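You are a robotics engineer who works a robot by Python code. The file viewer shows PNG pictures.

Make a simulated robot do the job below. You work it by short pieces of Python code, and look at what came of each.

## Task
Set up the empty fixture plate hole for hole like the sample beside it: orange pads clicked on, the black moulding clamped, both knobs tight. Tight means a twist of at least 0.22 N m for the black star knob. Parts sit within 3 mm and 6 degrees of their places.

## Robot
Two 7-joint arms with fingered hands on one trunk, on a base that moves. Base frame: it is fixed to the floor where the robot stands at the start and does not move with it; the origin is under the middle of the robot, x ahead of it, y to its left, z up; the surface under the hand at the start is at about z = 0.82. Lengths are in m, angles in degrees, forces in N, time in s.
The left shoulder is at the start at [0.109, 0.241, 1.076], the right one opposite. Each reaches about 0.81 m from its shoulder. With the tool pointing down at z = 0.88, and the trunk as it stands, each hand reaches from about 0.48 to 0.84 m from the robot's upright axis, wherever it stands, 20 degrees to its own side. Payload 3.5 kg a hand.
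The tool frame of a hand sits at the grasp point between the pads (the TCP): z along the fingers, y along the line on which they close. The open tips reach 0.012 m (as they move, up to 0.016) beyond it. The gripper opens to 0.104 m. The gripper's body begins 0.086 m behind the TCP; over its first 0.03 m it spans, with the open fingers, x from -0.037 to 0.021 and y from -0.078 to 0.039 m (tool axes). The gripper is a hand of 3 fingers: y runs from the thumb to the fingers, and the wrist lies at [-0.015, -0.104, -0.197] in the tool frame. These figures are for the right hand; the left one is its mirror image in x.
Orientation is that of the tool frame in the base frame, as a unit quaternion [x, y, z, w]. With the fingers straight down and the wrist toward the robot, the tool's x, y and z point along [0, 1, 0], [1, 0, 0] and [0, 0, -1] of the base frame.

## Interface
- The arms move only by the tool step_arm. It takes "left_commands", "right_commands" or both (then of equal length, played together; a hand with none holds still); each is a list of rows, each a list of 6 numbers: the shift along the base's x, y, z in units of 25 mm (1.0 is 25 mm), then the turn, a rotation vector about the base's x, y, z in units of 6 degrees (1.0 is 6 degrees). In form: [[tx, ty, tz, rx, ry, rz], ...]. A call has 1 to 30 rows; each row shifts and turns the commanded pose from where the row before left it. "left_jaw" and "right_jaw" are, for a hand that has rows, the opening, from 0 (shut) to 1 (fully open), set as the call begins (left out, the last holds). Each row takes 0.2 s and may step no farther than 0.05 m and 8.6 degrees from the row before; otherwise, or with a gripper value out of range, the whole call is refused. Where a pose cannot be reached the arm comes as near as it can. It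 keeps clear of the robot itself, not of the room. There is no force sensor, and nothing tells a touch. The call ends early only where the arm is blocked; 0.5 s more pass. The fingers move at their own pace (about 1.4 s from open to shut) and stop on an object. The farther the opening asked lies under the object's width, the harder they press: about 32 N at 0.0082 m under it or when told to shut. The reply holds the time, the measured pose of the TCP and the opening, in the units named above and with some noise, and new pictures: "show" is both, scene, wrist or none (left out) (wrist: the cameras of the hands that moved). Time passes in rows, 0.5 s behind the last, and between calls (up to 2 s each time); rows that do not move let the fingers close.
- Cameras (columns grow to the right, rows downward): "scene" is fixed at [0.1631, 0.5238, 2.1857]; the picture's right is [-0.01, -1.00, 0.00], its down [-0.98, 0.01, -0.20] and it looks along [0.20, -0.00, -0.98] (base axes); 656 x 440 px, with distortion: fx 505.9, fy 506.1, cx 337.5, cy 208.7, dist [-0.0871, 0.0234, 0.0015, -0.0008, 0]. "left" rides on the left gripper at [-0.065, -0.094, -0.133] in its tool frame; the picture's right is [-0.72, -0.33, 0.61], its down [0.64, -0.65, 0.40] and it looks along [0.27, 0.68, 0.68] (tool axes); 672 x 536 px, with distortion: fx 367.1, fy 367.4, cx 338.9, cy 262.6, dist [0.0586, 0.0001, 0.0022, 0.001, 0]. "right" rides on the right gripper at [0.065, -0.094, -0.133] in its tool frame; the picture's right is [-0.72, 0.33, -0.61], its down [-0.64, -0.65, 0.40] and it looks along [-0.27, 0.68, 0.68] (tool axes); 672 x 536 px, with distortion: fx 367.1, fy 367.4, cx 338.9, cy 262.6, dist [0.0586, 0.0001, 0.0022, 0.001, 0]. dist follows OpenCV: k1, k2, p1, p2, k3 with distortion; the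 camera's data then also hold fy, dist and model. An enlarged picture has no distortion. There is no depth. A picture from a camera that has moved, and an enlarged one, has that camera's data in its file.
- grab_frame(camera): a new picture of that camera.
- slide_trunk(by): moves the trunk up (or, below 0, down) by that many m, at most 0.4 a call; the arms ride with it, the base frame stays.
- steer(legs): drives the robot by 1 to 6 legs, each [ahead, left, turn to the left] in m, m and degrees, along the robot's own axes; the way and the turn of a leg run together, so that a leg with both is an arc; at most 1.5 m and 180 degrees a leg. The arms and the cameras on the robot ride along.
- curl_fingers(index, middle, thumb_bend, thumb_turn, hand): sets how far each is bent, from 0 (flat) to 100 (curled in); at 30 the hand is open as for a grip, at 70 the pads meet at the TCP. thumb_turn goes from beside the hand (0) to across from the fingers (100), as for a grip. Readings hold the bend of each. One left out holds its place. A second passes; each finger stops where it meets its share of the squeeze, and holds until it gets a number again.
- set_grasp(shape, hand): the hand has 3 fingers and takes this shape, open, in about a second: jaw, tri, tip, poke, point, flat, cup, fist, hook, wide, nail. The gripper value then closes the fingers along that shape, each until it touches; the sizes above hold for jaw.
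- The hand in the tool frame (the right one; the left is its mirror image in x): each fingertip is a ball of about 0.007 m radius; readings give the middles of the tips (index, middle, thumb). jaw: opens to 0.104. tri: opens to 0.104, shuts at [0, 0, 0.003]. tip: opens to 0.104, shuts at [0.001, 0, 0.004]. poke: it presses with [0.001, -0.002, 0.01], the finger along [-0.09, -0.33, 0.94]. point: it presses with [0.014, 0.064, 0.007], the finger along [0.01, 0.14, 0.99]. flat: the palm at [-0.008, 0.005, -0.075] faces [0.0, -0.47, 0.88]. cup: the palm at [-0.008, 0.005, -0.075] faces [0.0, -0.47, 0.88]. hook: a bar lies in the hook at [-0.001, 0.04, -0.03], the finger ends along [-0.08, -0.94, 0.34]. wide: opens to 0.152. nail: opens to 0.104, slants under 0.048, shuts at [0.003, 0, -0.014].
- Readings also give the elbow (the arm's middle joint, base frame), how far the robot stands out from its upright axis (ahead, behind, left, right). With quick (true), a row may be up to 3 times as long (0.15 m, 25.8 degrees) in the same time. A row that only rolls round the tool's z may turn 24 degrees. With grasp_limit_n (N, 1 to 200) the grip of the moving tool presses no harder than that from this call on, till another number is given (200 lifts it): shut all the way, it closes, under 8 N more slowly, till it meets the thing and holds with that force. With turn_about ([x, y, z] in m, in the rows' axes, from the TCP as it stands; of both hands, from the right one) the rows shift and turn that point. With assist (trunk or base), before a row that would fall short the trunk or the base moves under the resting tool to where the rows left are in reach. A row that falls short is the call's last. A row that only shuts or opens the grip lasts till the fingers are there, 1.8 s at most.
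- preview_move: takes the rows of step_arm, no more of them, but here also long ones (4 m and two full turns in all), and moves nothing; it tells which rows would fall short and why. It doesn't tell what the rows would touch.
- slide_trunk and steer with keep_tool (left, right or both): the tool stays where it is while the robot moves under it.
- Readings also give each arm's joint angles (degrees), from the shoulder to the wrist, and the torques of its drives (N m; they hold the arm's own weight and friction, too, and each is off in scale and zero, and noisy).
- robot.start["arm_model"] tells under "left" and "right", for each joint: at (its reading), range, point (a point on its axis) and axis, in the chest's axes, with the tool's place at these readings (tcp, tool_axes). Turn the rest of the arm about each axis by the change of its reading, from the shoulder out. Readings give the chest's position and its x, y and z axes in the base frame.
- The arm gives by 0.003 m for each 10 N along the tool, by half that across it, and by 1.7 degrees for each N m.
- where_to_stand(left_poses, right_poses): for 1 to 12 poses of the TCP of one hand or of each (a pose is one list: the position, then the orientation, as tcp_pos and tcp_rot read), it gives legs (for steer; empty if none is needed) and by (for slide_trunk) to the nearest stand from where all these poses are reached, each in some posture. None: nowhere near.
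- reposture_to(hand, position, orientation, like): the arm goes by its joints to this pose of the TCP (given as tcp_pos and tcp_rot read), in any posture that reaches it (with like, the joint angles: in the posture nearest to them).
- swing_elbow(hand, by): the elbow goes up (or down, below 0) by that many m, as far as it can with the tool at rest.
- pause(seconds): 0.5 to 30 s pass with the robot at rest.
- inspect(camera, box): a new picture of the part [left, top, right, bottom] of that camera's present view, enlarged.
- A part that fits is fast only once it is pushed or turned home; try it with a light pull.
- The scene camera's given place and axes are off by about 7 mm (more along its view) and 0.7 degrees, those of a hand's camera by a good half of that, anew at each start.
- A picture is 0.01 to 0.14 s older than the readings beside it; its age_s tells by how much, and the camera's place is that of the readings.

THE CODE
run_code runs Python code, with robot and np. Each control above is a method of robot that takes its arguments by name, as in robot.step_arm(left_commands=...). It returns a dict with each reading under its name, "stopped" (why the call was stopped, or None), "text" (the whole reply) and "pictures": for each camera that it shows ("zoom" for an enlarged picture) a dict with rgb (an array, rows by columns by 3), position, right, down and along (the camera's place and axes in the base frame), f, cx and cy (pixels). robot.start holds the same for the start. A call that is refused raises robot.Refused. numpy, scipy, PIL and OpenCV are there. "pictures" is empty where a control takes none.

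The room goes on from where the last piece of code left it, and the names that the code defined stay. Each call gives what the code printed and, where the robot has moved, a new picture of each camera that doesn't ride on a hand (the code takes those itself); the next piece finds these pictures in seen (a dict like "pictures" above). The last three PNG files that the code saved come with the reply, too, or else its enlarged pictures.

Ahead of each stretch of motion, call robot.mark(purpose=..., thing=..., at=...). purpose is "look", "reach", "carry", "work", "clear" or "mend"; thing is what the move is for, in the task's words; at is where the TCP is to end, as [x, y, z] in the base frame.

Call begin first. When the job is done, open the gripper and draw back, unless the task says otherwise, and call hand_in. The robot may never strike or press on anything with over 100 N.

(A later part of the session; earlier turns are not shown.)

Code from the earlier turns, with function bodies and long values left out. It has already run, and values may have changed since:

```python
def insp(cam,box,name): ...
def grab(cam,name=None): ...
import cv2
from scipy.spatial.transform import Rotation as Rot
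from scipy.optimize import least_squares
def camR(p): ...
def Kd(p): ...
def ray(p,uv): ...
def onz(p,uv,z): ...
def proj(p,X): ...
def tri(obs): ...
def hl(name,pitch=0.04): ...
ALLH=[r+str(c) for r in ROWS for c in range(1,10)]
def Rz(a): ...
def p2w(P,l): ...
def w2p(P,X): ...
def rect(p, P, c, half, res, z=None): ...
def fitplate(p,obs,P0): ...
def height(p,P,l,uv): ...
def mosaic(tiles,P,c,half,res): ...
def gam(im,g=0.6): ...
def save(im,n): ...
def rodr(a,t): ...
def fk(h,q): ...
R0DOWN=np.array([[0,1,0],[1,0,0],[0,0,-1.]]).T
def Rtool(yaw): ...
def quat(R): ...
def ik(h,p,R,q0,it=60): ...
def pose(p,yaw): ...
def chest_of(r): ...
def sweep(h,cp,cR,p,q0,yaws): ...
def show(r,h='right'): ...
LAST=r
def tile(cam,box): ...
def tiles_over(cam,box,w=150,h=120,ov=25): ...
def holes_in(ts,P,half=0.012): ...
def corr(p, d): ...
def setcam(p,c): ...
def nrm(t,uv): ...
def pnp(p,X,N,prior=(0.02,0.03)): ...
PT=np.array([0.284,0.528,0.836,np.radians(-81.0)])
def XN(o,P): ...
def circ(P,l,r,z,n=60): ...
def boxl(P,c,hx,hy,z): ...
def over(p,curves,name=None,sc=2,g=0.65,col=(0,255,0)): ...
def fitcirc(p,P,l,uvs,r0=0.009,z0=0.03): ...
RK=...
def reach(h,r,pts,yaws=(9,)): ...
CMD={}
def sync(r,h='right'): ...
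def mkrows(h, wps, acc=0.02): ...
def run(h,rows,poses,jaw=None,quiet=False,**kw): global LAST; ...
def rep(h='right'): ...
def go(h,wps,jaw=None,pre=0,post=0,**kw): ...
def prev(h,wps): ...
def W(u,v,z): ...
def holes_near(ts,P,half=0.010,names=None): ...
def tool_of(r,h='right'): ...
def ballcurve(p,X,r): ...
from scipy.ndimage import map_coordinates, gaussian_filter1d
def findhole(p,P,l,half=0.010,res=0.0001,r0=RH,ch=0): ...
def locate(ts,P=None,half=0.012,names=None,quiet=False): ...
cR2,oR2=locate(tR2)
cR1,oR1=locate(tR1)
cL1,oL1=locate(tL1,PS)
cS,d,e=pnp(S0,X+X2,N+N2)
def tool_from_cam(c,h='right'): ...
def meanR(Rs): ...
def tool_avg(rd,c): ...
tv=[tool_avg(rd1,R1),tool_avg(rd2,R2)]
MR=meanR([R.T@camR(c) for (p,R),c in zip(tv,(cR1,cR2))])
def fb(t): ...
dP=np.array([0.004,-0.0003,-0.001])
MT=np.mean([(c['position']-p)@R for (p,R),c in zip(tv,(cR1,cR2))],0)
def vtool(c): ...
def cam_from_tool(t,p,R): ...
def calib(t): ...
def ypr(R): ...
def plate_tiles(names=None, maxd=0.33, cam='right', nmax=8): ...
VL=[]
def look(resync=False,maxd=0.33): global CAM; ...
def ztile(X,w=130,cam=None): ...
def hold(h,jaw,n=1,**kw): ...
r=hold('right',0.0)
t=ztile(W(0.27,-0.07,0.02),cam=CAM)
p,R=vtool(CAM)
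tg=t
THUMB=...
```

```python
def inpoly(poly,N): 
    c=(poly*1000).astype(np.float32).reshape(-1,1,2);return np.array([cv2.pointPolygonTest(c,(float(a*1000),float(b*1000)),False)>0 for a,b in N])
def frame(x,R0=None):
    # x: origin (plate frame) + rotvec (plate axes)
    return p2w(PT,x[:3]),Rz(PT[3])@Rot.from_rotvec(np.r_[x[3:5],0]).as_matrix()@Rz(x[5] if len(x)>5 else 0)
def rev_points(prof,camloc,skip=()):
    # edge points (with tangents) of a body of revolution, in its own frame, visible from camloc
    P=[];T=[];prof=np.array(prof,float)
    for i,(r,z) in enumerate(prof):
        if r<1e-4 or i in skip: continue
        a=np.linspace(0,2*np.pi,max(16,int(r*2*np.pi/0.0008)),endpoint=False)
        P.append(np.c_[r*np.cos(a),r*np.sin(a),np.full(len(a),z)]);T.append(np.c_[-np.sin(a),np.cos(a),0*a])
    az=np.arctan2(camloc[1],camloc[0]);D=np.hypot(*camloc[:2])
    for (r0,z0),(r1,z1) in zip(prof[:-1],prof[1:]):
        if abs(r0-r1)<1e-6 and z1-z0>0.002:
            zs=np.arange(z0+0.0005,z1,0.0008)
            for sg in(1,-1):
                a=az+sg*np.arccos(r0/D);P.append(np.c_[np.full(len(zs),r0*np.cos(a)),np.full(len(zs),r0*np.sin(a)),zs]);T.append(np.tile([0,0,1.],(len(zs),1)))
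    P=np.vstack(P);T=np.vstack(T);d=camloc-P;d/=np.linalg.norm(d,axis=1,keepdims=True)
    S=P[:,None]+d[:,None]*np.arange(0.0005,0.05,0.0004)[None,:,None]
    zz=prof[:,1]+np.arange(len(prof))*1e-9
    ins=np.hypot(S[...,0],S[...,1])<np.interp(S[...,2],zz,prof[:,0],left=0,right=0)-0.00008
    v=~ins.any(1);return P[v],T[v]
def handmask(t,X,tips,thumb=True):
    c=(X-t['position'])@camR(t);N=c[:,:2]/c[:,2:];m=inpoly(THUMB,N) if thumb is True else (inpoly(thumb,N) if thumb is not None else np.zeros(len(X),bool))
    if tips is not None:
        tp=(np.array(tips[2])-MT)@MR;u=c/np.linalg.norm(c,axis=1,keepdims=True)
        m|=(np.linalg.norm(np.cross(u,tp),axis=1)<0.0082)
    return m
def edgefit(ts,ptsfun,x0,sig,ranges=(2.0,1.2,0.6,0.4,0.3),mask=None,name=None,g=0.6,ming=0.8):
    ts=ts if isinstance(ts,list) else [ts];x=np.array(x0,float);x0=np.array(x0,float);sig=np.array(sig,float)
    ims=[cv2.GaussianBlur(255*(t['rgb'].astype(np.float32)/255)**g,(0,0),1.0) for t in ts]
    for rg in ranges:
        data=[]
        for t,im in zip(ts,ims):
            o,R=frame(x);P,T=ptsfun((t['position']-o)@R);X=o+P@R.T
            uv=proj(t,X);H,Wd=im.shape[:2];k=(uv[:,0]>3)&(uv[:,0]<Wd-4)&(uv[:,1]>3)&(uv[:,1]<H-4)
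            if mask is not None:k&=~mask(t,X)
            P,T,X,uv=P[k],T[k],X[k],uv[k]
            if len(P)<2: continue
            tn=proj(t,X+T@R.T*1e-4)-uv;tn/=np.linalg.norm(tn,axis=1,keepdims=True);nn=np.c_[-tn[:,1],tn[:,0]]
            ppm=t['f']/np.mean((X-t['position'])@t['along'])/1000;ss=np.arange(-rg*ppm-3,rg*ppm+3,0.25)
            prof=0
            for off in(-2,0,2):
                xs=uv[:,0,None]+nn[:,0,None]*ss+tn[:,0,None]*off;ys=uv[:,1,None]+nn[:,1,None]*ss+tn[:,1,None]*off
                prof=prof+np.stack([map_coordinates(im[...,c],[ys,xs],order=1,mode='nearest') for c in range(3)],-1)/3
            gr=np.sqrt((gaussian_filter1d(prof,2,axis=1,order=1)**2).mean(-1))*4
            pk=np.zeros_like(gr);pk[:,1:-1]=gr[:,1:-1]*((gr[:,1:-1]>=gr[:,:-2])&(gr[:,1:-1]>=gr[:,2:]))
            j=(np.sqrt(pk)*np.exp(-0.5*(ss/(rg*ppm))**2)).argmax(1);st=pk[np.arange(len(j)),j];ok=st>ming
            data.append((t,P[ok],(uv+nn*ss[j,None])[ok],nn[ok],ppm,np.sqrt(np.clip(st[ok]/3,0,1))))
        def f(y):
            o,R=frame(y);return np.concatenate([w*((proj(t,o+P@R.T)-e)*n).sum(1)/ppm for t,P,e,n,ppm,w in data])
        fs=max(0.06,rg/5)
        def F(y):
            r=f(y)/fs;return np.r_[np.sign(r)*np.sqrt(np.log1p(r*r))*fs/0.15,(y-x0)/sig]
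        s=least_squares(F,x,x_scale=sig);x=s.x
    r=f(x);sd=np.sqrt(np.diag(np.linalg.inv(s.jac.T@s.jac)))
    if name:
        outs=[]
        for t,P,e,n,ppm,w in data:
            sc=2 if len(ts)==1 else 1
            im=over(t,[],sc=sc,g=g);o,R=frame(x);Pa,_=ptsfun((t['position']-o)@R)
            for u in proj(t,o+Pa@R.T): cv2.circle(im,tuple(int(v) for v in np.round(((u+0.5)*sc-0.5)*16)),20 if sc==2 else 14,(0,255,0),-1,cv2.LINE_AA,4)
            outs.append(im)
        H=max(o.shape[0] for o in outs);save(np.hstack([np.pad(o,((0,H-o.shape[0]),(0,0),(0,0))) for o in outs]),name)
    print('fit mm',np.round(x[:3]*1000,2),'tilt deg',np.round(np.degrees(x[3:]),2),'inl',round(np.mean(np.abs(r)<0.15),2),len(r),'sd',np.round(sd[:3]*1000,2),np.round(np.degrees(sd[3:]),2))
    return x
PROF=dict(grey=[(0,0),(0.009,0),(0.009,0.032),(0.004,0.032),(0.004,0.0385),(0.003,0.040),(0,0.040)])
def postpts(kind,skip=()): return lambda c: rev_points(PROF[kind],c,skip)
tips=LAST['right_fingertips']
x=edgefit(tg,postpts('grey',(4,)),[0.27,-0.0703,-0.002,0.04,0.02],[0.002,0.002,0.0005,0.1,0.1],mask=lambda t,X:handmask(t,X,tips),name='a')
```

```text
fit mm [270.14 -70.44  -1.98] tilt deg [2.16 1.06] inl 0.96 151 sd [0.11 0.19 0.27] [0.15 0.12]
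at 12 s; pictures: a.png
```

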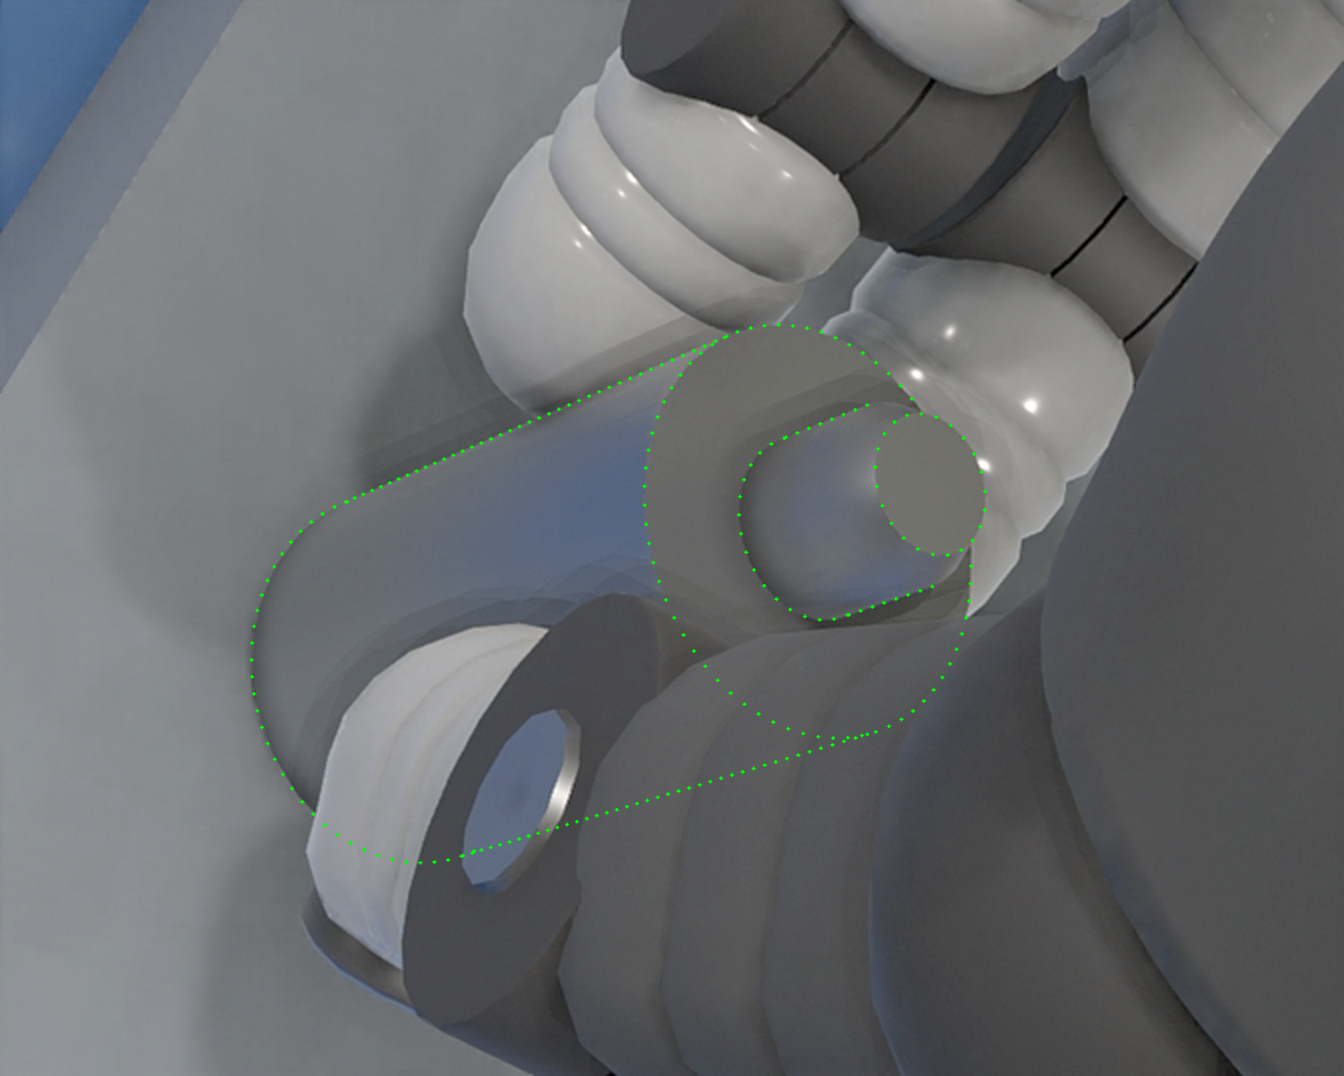

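```python
robot.mark(purpose='carry',thing='grey post to hole C3',at=list(map(float,W(-0.0825,0,0.026))))
r=go('right',[(W(0.2669,-0.0691,0.0245),9.0,0.004),(W(0.2669,-0.0691,0.046),9.0,0.008),(W(0.2669,-0.0691,0.075),9.0,0.025)])
look()
p,R=vtool(CAM);tips=LAST['right_fingertips']
t=ztile(p+R@[0,0,0.016],cam=CAM)
def held_x0(tp,zb): 
    p,R=vtool(CAM);return np.r_[w2p(PT,p+R@[tp[0],tp[1],zb]),0,0]
x=edgefit(t,postpts('grey',(4,)),held_x0((-0.0025,-0.001),0.0255),[0.002,0.002,0.001,0.1,0.1],ranges=(3,2,1.2,0.6,0.4,0.3),mask=lambda t,X:handmask(t,X,tips),name='a')
grab('right','b');
```

```text
t 13.6 tcp(plate) mm [267.7 -67.7  75. ] read-cmd mm [ 1.5 -0.6  0. ] deg [ 0.06  0.25 -0.08] w 0.0032
   tips [[0.0043, -0.0045, 0.0002], [-0.0115, 0.0142, 0.0066], [-0.0019, -0.0107, 0.002]] q [80.4, 75.4, -95.4, 115.0, 45.0, -49.2, 58.8] tq [8.5, 2.52, 6.25, 0.65, -0.2, 0.47, -0.14] chestz 1.2322
10 holes d [-0.01 -0.21  0.21] [-0.028  0.055  0.033] e mm 0.011 r 5.231
visual tcp(plate) mm [267.33 -69.    75.14] ypr [9.09 0.31 0.06] vis-cmd(plate) mm [0.43 0.1  0.14]
fit mm [271.5  -75.21  49.37] tilt deg [-10.76   0.39] inl 0.53 74 sd [0.27 0.43 0.69] [0.47 0.35]
at 14 s; pictures: scene, a.png, b.png
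```

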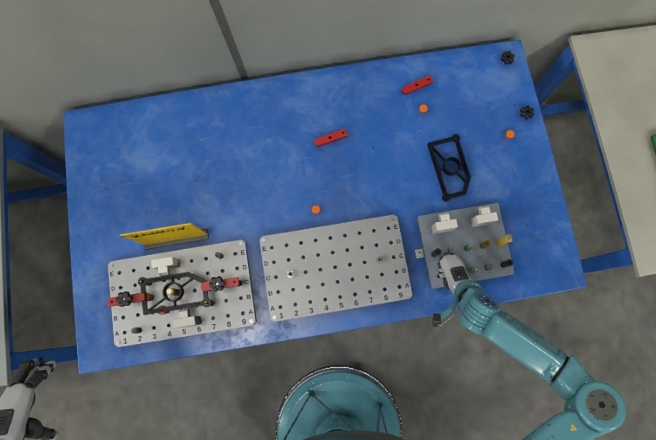

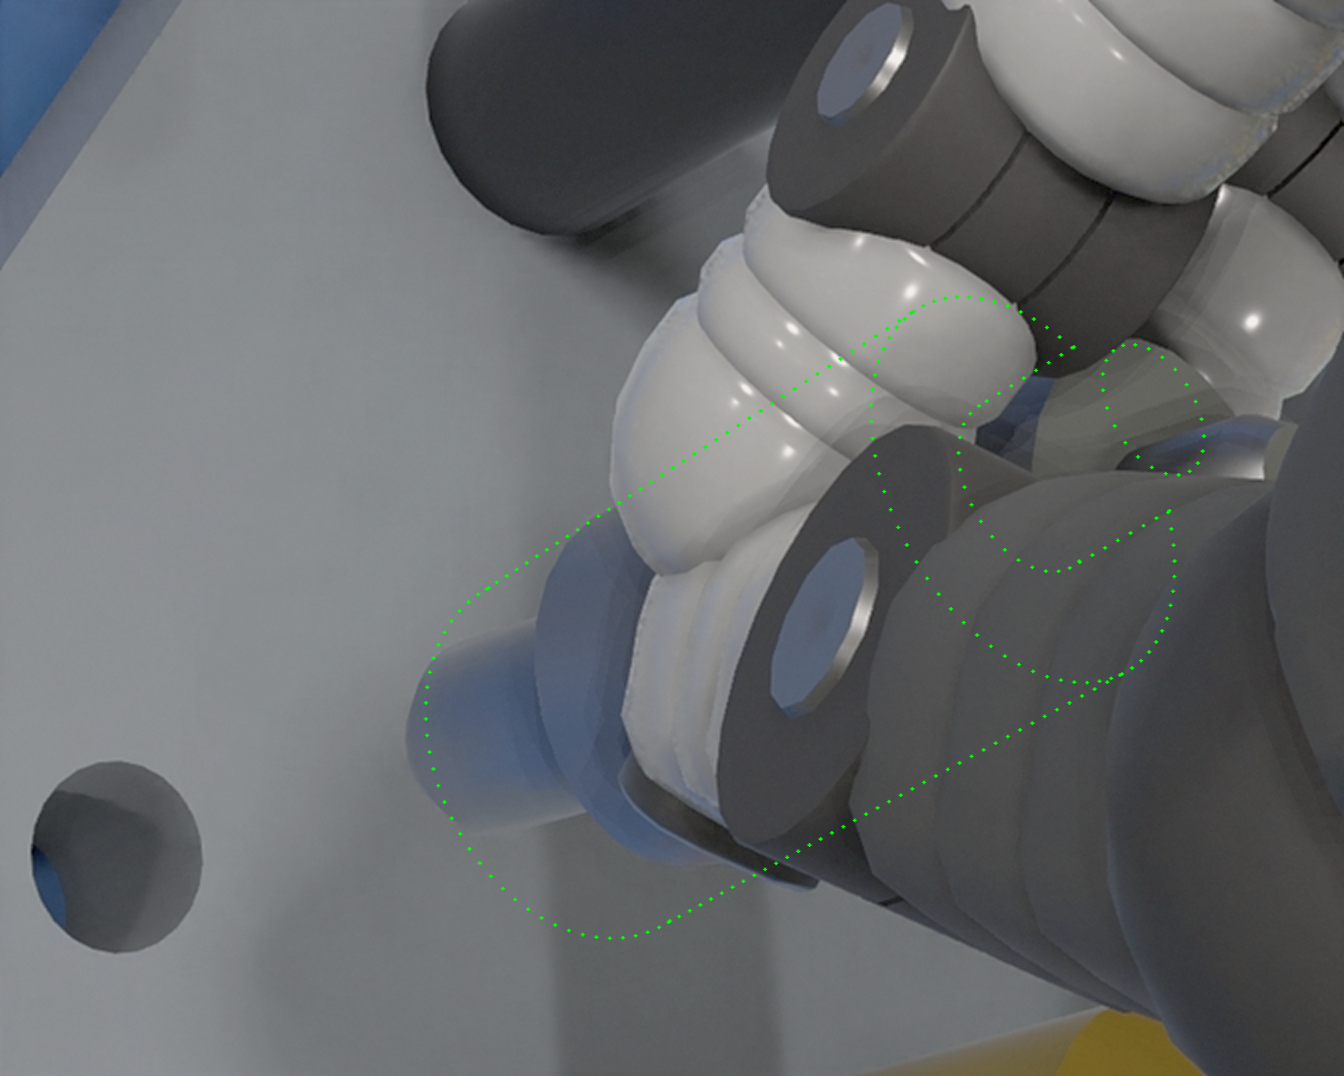

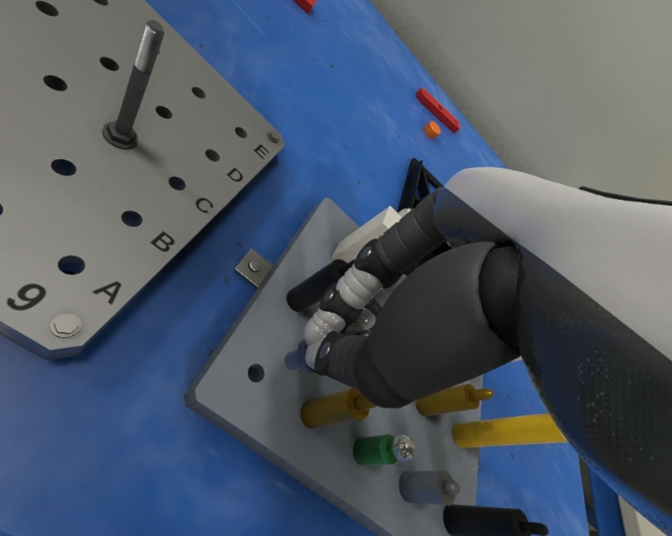

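```python
print(LAST['right_bend'])
look();p,R=vtool(CAM)
t=ztile(p+R@[-0.01,0,0.014],w=112,cam=CAM)
th=ztile(W(0.27,-0.07,-0.002),w=112,cam=CAM)
for z in(0,-0.002,-0.004):
    v=findhole(th,PT,np.array([0.27,-0.07,z]),half=0.009);print(z,v)
save(cv2.resize(gam(t['rgb'],0.6),None,fx=2,fy=2,interpolation=cv2.INTER_CUBIC),'a')
sc_=insp('scene',[410,225,500,310],'b')
```

```text
[74.0, 63.0, 67.0, 100.0]
10 holes d [-0.01 -0.21  0.2 ] [-0.027  0.054  0.034] e mm 0.011 r 5.231
visual tcp(plate) mm [267.33 -69.    75.14] ypr [9.09 0.31 0.06] vis-cmd(plate) mm [0.43 0.1  0.14]
0 {'uv': array([340.8343, 273.739 ]), 'r': np.float64(0.005402595471136784), 'e': np.float64(1.785987980091228e-05), 'off': array([-0.0006, -0.0009])}
-0.002 {'uv': array([340.8334, 273.7355]), 'r': np.float64(0.005455704530939929), 'e': np.float64(1.5376062346549306e-05), 'off': array([0., 0.])}
-0.004 {'uv': array([340.8388, 273.7171]), 'r': np.float64(0.005506731452791238), 'e': np.float64(1.5214904716663128e-05), 'off': array([0.0007, 0.0009])}
b (444, 656, 3) {'position': array([0.1631, 0.5238, 2.1857]), 'right': array([-0.0093, -1.    ,  0.    ]), 'down': array([-0.9789,  0.0091, -0.2042]), 'along': array([ 0.2042, -0.0019, -0.9789]), 'f': 2606.6, 'cx': -283.3, 'cy': -84.0, 'age_s': 0.025}
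at 14 s; pictures: a.png, b.png
```

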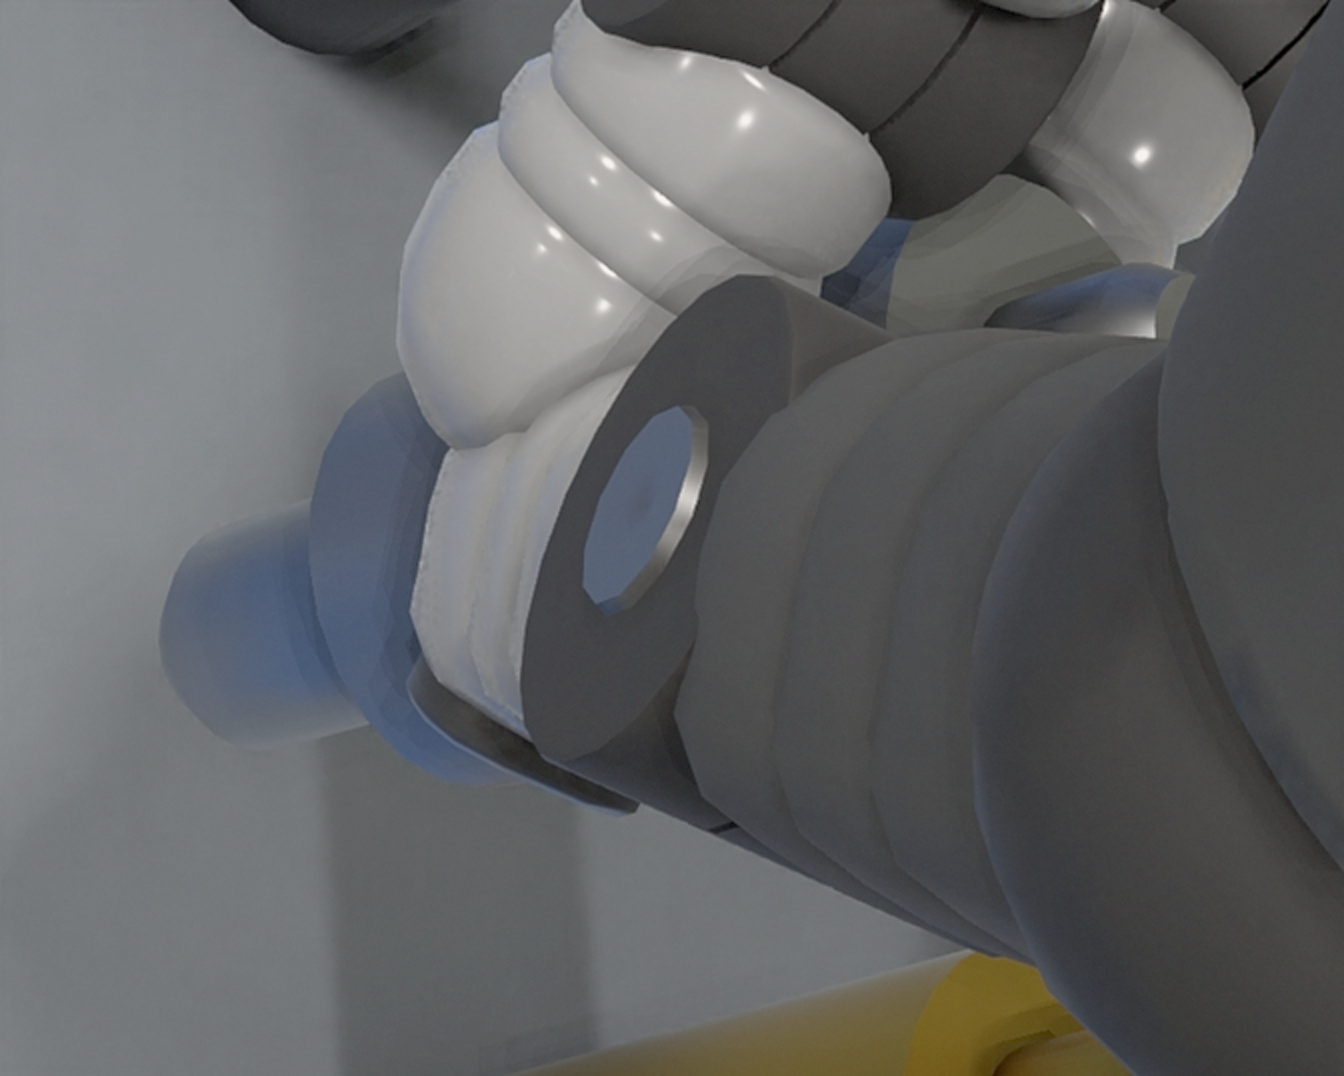

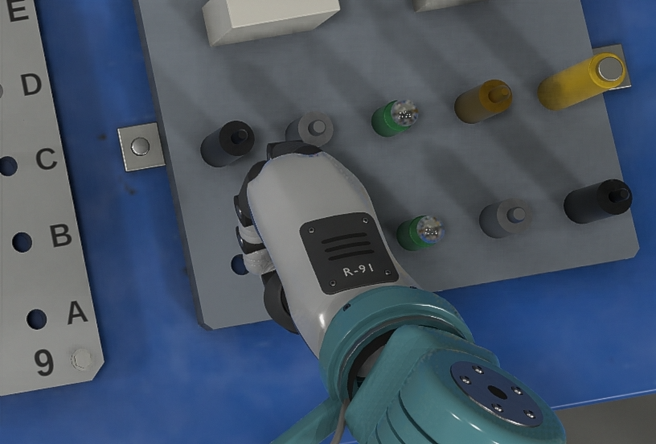

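```python
def ptcurve(uvc,u):
    a=uvc[:-1];b=uvc[1:];d=b-a;s=np.clip(((u-a)*d).sum(1)/(d*d).sum(1),0,1);q=a+d*s[:,None];i=np.argmin(((q-u)**2).sum(1))
    n=np.array([-d[i,1],d[i,0]]);n/=np.linalg.norm(n);return np.sign((u-q[i])@n)*np.linalg.norm(u-q[i])
def ring(x,r,z,n=120):
    o,R=frame(x);a=np.linspace(0,2*np.pi,n);return o+np.c_[r*np.cos(a),r*np.sin(a),np.full(n,z)]@R.T
def sil(x,t,r,z0,z1):
    o,R=frame(x);c=(t['position']-o)@R;az=np.arctan2(c[1],c[0]);D=np.hypot(*c[:2])
    return [o+np.array([[r*np.cos(a),r*np.sin(a),z] for z in(z0,z1)])@R.T for a in(az+np.arccos(r/D),az-np.arccos(r/D))]
def manfit(t,feats,x0,sig,name=None,sc=2):
    x0=np.array(x0,float);sig=np.array(sig,float)
    def curves(y): 
        out=[]
        for ft,pts in feats(y):
            out.append(([ring(y[:5],ft[1],ft[2])] if ft[0]=='c' else sil(y[:5],t,*ft[1:]),pts))
        return out
    def F(y):
        r=[]
        for cs,pts in curves(y):
            uvs=[proj(t,c) for c in cs]
            for u in pts:
                u=(np.array(u)+0.5)/sc-0.5;r.append(min([ptcurve(c,u) for c in uvs],key=abs))
        return np.r_[r,(y-x0)/sig]
    s=least_squares(F,x0,x_scale=sig);sd=np.sqrt(np.diag(np.linalg.inv(s.jac.T@s.jac)))
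    print('fit',np.round(s.x[:3]*1000,2),np.round(np.degrees(s.x[3:5]),2),np.round(s.x[5:]*1000,2),'rms px',np.round(np.sqrt(np.mean(s.fun[:-len(x0)]**2)),2),'sd',np.round(sd[:3]*1000,2),np.round(np.degrees(sd[3:5]),2),np.round(sd[5:]*1000,2))
    if name: over(t,[c for cs,_ in curves(s.x) for c in cs],name,g=0.6)
    return s.x
feats=lambda y:[(('c',0.009,0),[(310,540),(322,455),(345,412),(313,610),(335,680),(370,730),(410,762)]),(('c',0.009,0.032),[(893,260),(887,310),(910,220),(960,182),(1010,174),(1060,195),(1100,240)]),
 (('c',0.004,0.032),[(987,322),(1010,305)]),(('c',0.003,0.040),[(1156,330),(1160,300),(1173,276)]),(('s',0.004,0.03,0.04),[(1080,280)]),(('s',y[5],-0.03,0),[(230,524),(300,502),(300,743),(360,727)]),(('c',y[5],-y[6]),[(160,630),(175,570),(180,695),(230,742)])]
x0=np.r_[held_x0((-0.012,-0.001),0.0255),0.005,0.015]
x=manfit(t,feats,x0,[0.004,0.004,0.002,0.2,0.2,0.0003,0.005],'a')
o,Rp=frame(x[:5]);print('in tool',(o-p)@R*1000,R.T@Rp[:,2],'at tips',(o+Rp[:,2]*0.022-p)@R*1000)
```

```text
fit [274.19 -69.35  49.57] [-4.77  8.69] [-4.87 22.45] rms px 5.35 sd [0.15 0.21 0.39] [0.26 0.18] [0.04 0.22]
in tool [-6.8846 -0.2266 25.5661] [-0.15    0.0774 -0.9857] at tips [-10.1848   1.476    3.8818]
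at 14 s; pictures: a.png
```

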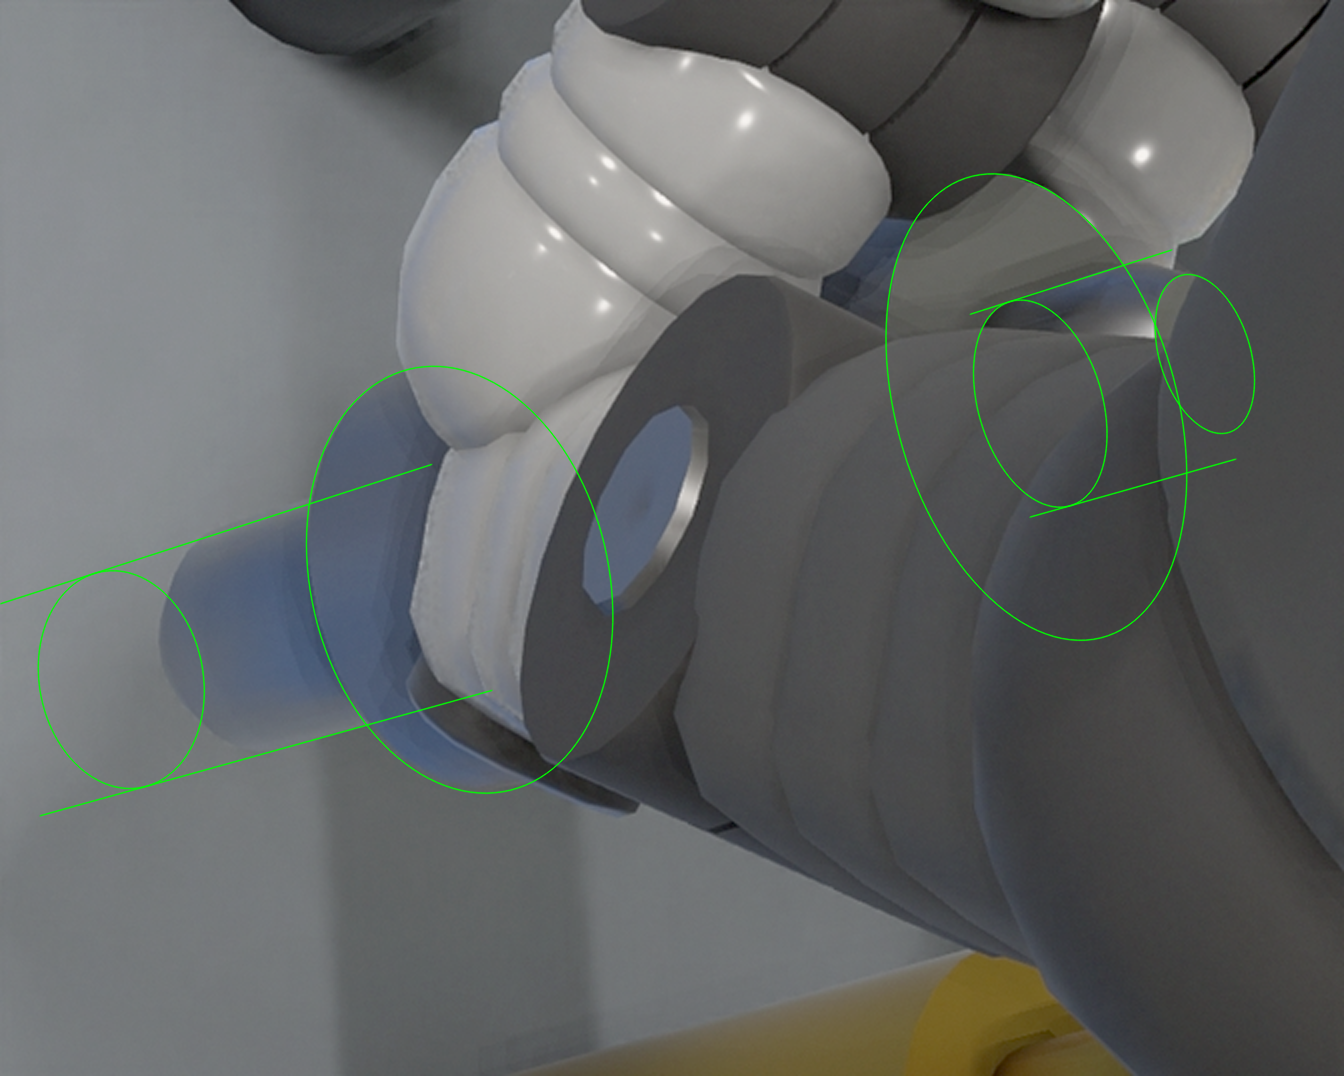

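```python
x0=np.r_[x[:5],0.005,0.013]
x=manfit(t,feats,x0,[0.004,0.004,0.002,0.2,0.2,0.0003,0.005],'a')
o,Rp=frame(x[:5]);print('in tool',(o-p)@R*1000,R.T@Rp[:,2],'at tips',(o+Rp[:,2]*0.022-p)@R*1000)
```

```text
fit [274.12 -69.33  49.7 ] [-4.44  8.64] [ 4.95 13.88] rms px 1.11 sd [0.15 0.21 0.4 ] [0.26 0.18] [0.04 0.15]
in tool [-6.8211 -0.2077 25.4358] [-0.1491  0.0716 -0.9862] at tips [-10.1015   1.3673   3.7388]
at 14 s; pictures: a.png
```

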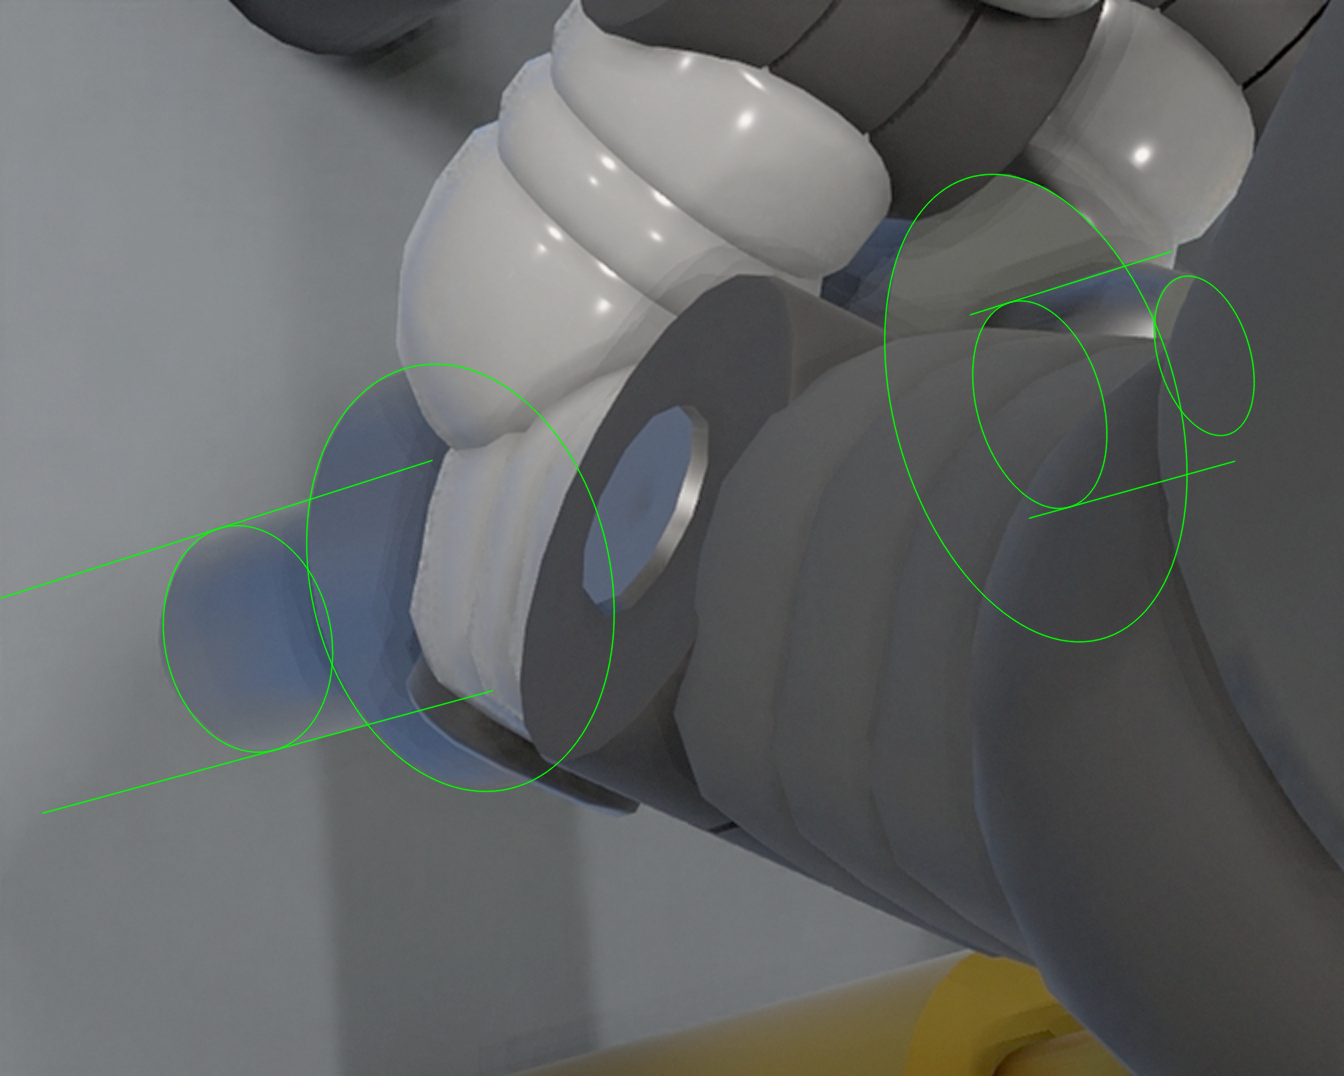

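```python
def in_tool(x):
    p,R=vtool(CAM);o,Rp=frame(x);print('in tool mm',np.round((o-p)@R*1000,2),'axis',np.round(R.T@Rp[:,2],4));return (o-p)@R,R.T@Rp
def align(a,b):
    c=np.cross(a,b);s=np.linalg.norm(c);return np.eye(3) if s<1e-9 else Rot.from_rotvec(c/s*np.arctan2(s,a@b)).as_matrix()
def tool_for(H,u,v,z,yaw=9.0):
    ot,Rt=H;R=Rtool(yaw);R=align(R@Rt[:,2],np.array([0,0,1.]))@R
    return W(u,v,z)-R@ot,R
H=in_tool(x[:5])
PIN=[(0,-0.016),(0.0035,-0.016),(0.005,-0.014),(0.005,0)]
PROF['grey']=PIN+[(0.009,0),(0.009,0.032),(0.004,0.032),(0.004,0.0385),(0.003,0.040),(0,0.040)]
robot.mark(purpose='carry',thing='grey post to hole C7',at=list(map(float,tool_for(H,0.08,0,0)[0])))
look(True)
pe,Re=tool_for(H,0.08,0,0.021)
wps=[(W(0.235,-0.066,0.098),9.0,0.035),(W(0.10,-0.045,0.098),Re,0.04),(W(0.073,-0.008,0.08),Re,0.03),(pe,Re,0.02)]
r=go('right',wps)
def fit_held(kind,H,skip=(),name='a',w=125,zc=0.012,ranges=(1.5,1.0,0.6,0.4,0.3),thumb=True,sig=(0.0015,0.0015,0.001,0.08,0.08),ptsfun=None):
    p,R=vtool(CAM);o=p+R@H[0];a=Rz(PT[3]).T@R@H[1][:,2]
    x0=np.r_[w2p(PT,o),Rot.from_matrix(align(np.array([0,0,1.]),a)).as_rotvec()[:2]]
    t=ztile(o+R@H[1][:,2]*zc,w=w,cam=CAM);tips=LAST['right_fingertips']
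    x=edgefit(t,ptsfun or postpts(kind,skip),x0,sig,ranges=ranges,mask=lambda t,X:handmask(t,X,tips,thumb),name=name)
    return x,t
TH2=np.array([nrm(t,(np.array(u)+0.5)/2-0.5) for u in [(400,690),(405,600),(435,450),(390,350),(400,250),(490,120),(570,0),(900,0),(900,210),(830,275),(890,325),(1150,330),(1160,340),(1190,270),(1290,20),(2500,500),(2500,2000),(600,1500),(630,820),(450,750)]])
look();x,t=fit_held('grey',H,skip=(1,7),thumb=TH2);H2=in_tool(x)
```

```text
in tool mm [-6.82 -0.21 25.44] axis [-0.1491  0.0716 -0.9862]
10 holes d [-0.01 -0.21  0.2 ] [-0.027  0.054  0.034] e mm 0.011 r 5.231
visual tcp(plate) mm [267.33 -69.    75.14] ypr [9.09 0.31 0.06] vis-cmd(plate) mm [0.43 0.1  0.14]
t 15.8 tcp(plate) mm [69.7 -0.9 43.7] read-cmd mm [ 0.7 -0.1 -1.4] deg [-0.03  0.04 -0.46] w 0.0007
   tips [[0.0043, -0.0045, 0.0002], [-0.0119, 0.0129, 0.0057], [-0.0021, -0.0103, 0.0032]] q [78.6, 34.1, -96.5, 100.7, 28.8, -74.3, 79.3] tq [12.5, 0.63, 6.24, 1.32, -0.7, 0.16, -0.03] chestz 1.2301
20 holes d [ 0.16 -0.28  0.4 ] [-0.064  0.042  0.038] e mm 0.012 r 5.246
visual tcp(plate) mm [69.69  0.45 43.88] ypr [ 8.96 -4.19 -8.63] vis-cmd(plate) mm [ 0.22  2.03 -1.2 ]
fit mm [80.39  1.96 18.75] tilt deg [ 1.2  -0.95] inl 0.86 97 sd [0.22 0.26 0.38] [0.27 0.21]
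in tool mm [-6.81 -0.32 26.5 ] axis [-0.1333  0.0522 -0.9897]
at 16 s; pictures: scene, a.png
```

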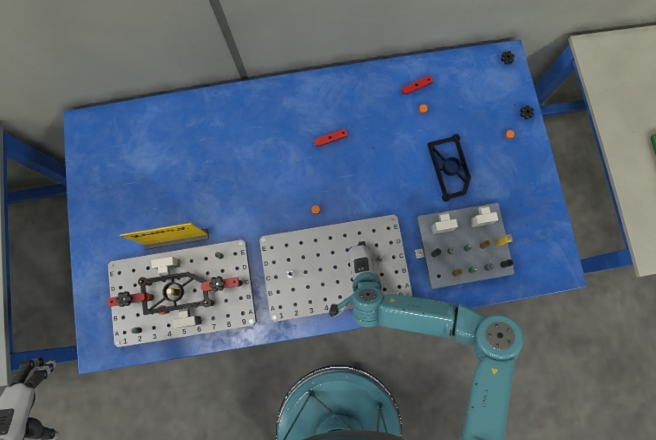

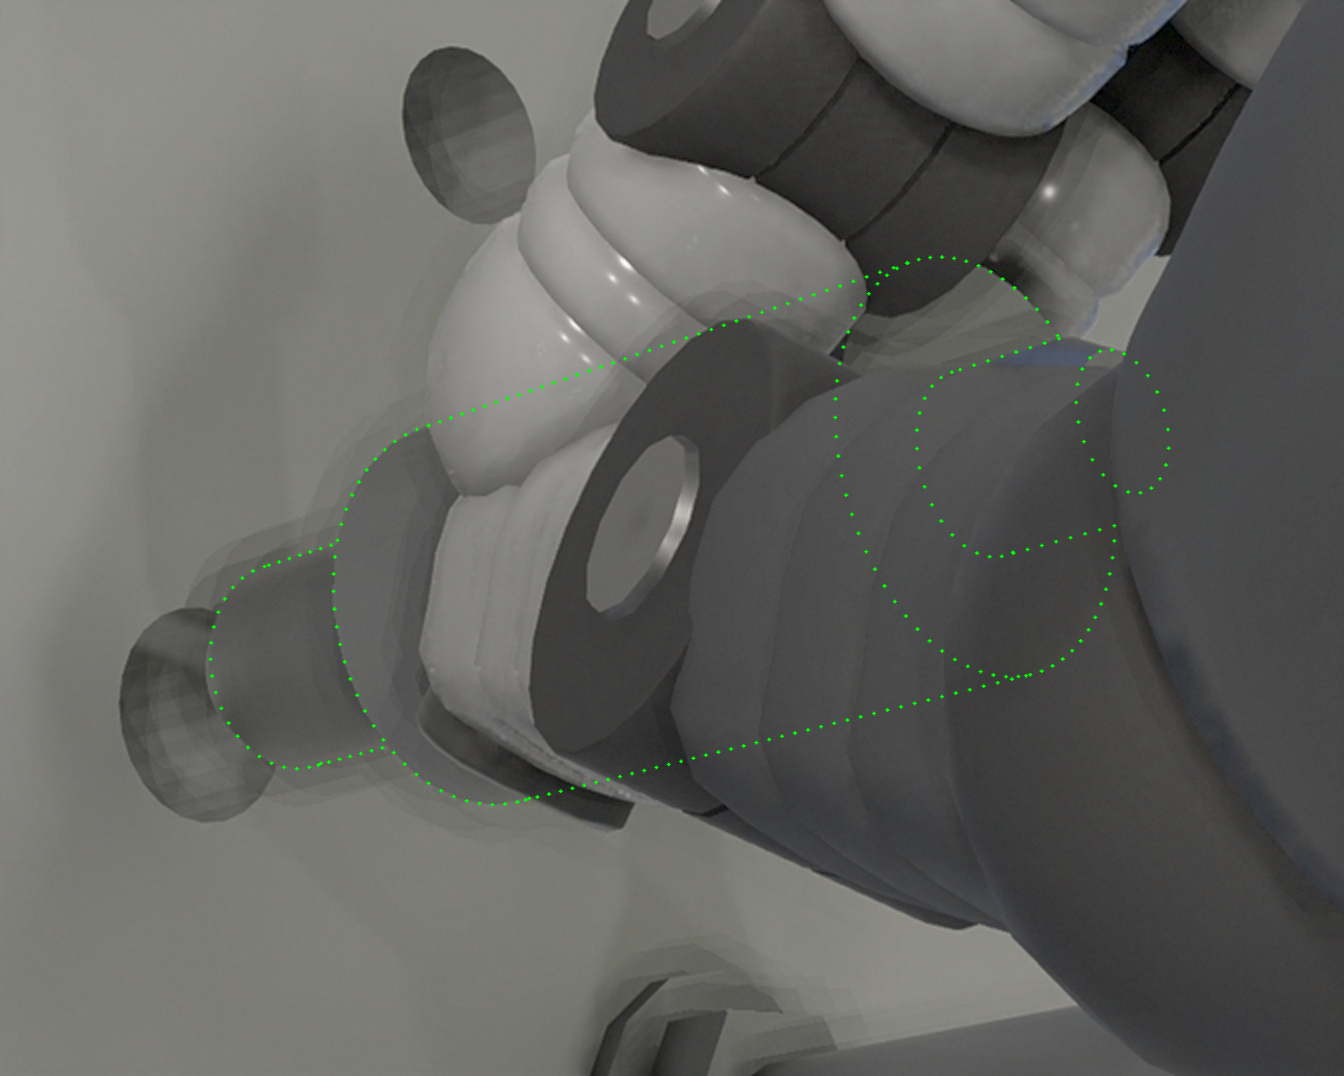

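```python
CMD['right']=list(vtool(CAM));H=H2
p1,R1_=tool_for(H,0.08,0,0.0185);p2,_=tool_for(H,0.08,0,0.009)
r=go('right',[(p1,R1_,0.002),(p1-[0,0,0.0005],R1_,0.0006),(p2,R1_,0.003)])
look();x,t=fit_held('grey',H,skip=(1,2,7),thumb=TH2);H2=in_tool(x)
```

```text
t 17.0 tcp(plate) mm [70.  -2.4 34.9] read-cmd mm [-1.3 -0.5  0.6] deg [ 0.13 -0.14 -0.13] w 0.0007
   tips [[0.0043, -0.0045, 0.0002], [-0.0119, 0.0129, 0.0057], [-0.0008, -0.0097, 0.003]] q [77.5, 34.4, -96.3, 99.9, 29.2, -72.4, 78.8] tq [12.31, 0.2, 5.62, 1.38, -0.58, 0.06, -0.03] chestz 1.2301
18 holes d [ 0.06 -0.9   1.79] [-0.023  0.145  0.046] e mm 0.013 r 5.246
visual tcp(plate) mm [70.21 -1.77 33.99] ypr [ 9.22 -3.07 -7.59] vis-cmd(plate) mm [ 0.49 -0.73 -0.35]
fit mm [80.43 -0.31  8.19] tilt deg [0.69 0.92] inl 0.85 73 sd [0.23 0.28 0.45] [0.42 0.32]
in tool mm [-6.73  0.04 26.97] axis [-0.1478  0.0414 -0.9882]
at 17 s; pictures: scene, a.png
```

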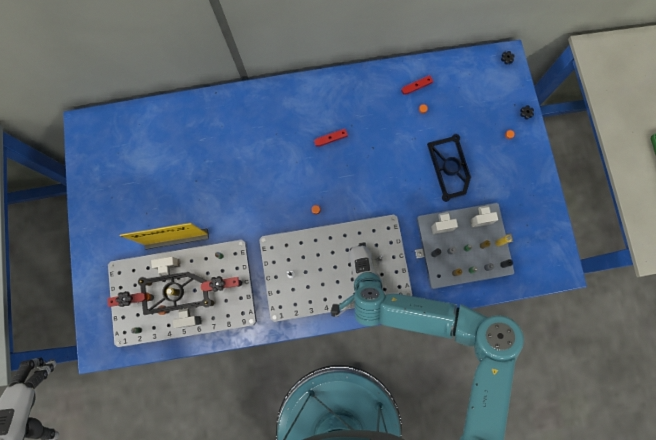

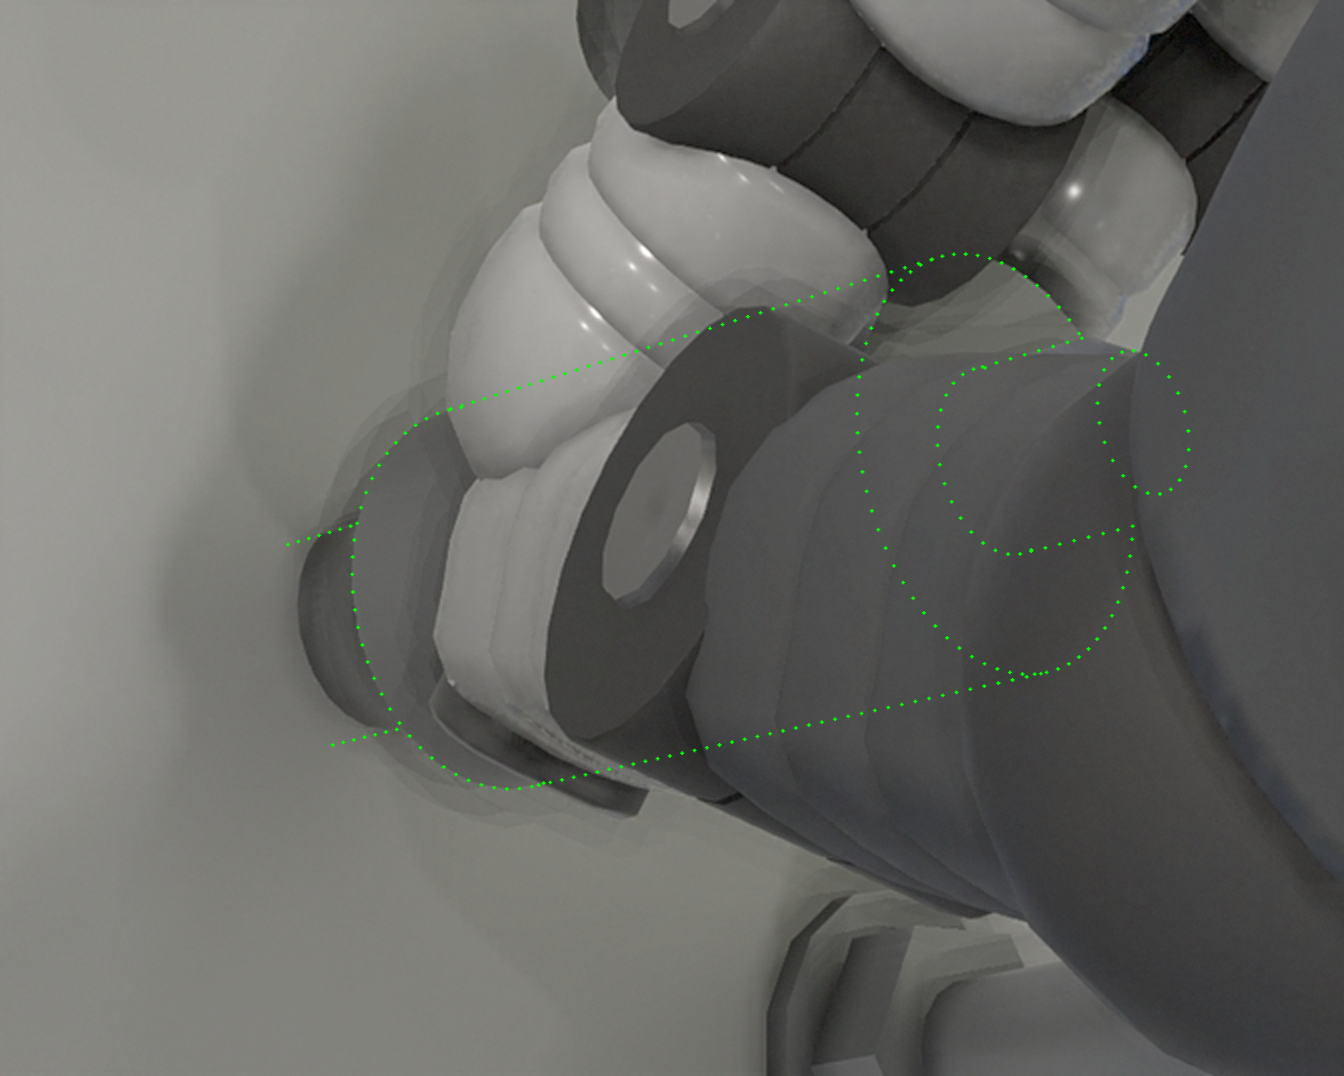

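```python
H=H2
robot.mark(purpose='work',thing='press grey post home in C7',at=list(map(float,CMD['right'][0]-[0,0,0.010])))
r=go('right',[(CMD['right'][0]+Rz(PT[3])@[-0.0003,0.0003,-0.0102],None,0.004)])
look();x,t=fit_held('grey',H,skip=(1,2,3,7),thumb=TH2,ranges=(2,1.2,0.6,0.4,0.3));H2=in_tool(x)
over(t,[circ(PT,hl('C7'),0.009,0),circ(PT,hl('C7'),0.009,0.032)],'b');
```

```text
t 17.9 tcp(plate) mm [69.7 -1.2 25.1] read-cmd mm [-0.4 -0.3  1. ] deg [ 0.13 -0.14 -0.13] w 0.0007
   tips [[0.0043, -0.0045, 0.0002], [-0.0129, 0.0123, 0.005], [-0.0008, -0.0097, 0.003]] q [77.6, 33.8, -98.0, 98.7, 28.7, -71.1, 80.0] tq [11.33, 0.87, 5.6, 0.7, -0.49, 0.09, -0.08] chestz 1.2301
18 holes d [ 0.47 -0.2   0.81] [-0.025  0.102  0.039] e mm 0.012 r 5.246
visual tcp(plate) mm [69.08 -1.41 25.39] ypr [ 9.26 -3.09 -7.55] vis-cmd(plate) mm [-0.34 -0.67  1.26]
fit mm [80.53  0.09 -0.3 ] tilt deg [ 1.74 -0.84] inl 0.89 66 sd [0.28 0.31 0.53] [0.5 0.3]
in tool mm [-7.98  0.05 27.02] axis [-0.1167  0.0237 -0.9929]
at 18 s; pictures: scene, a.png, b.png
```

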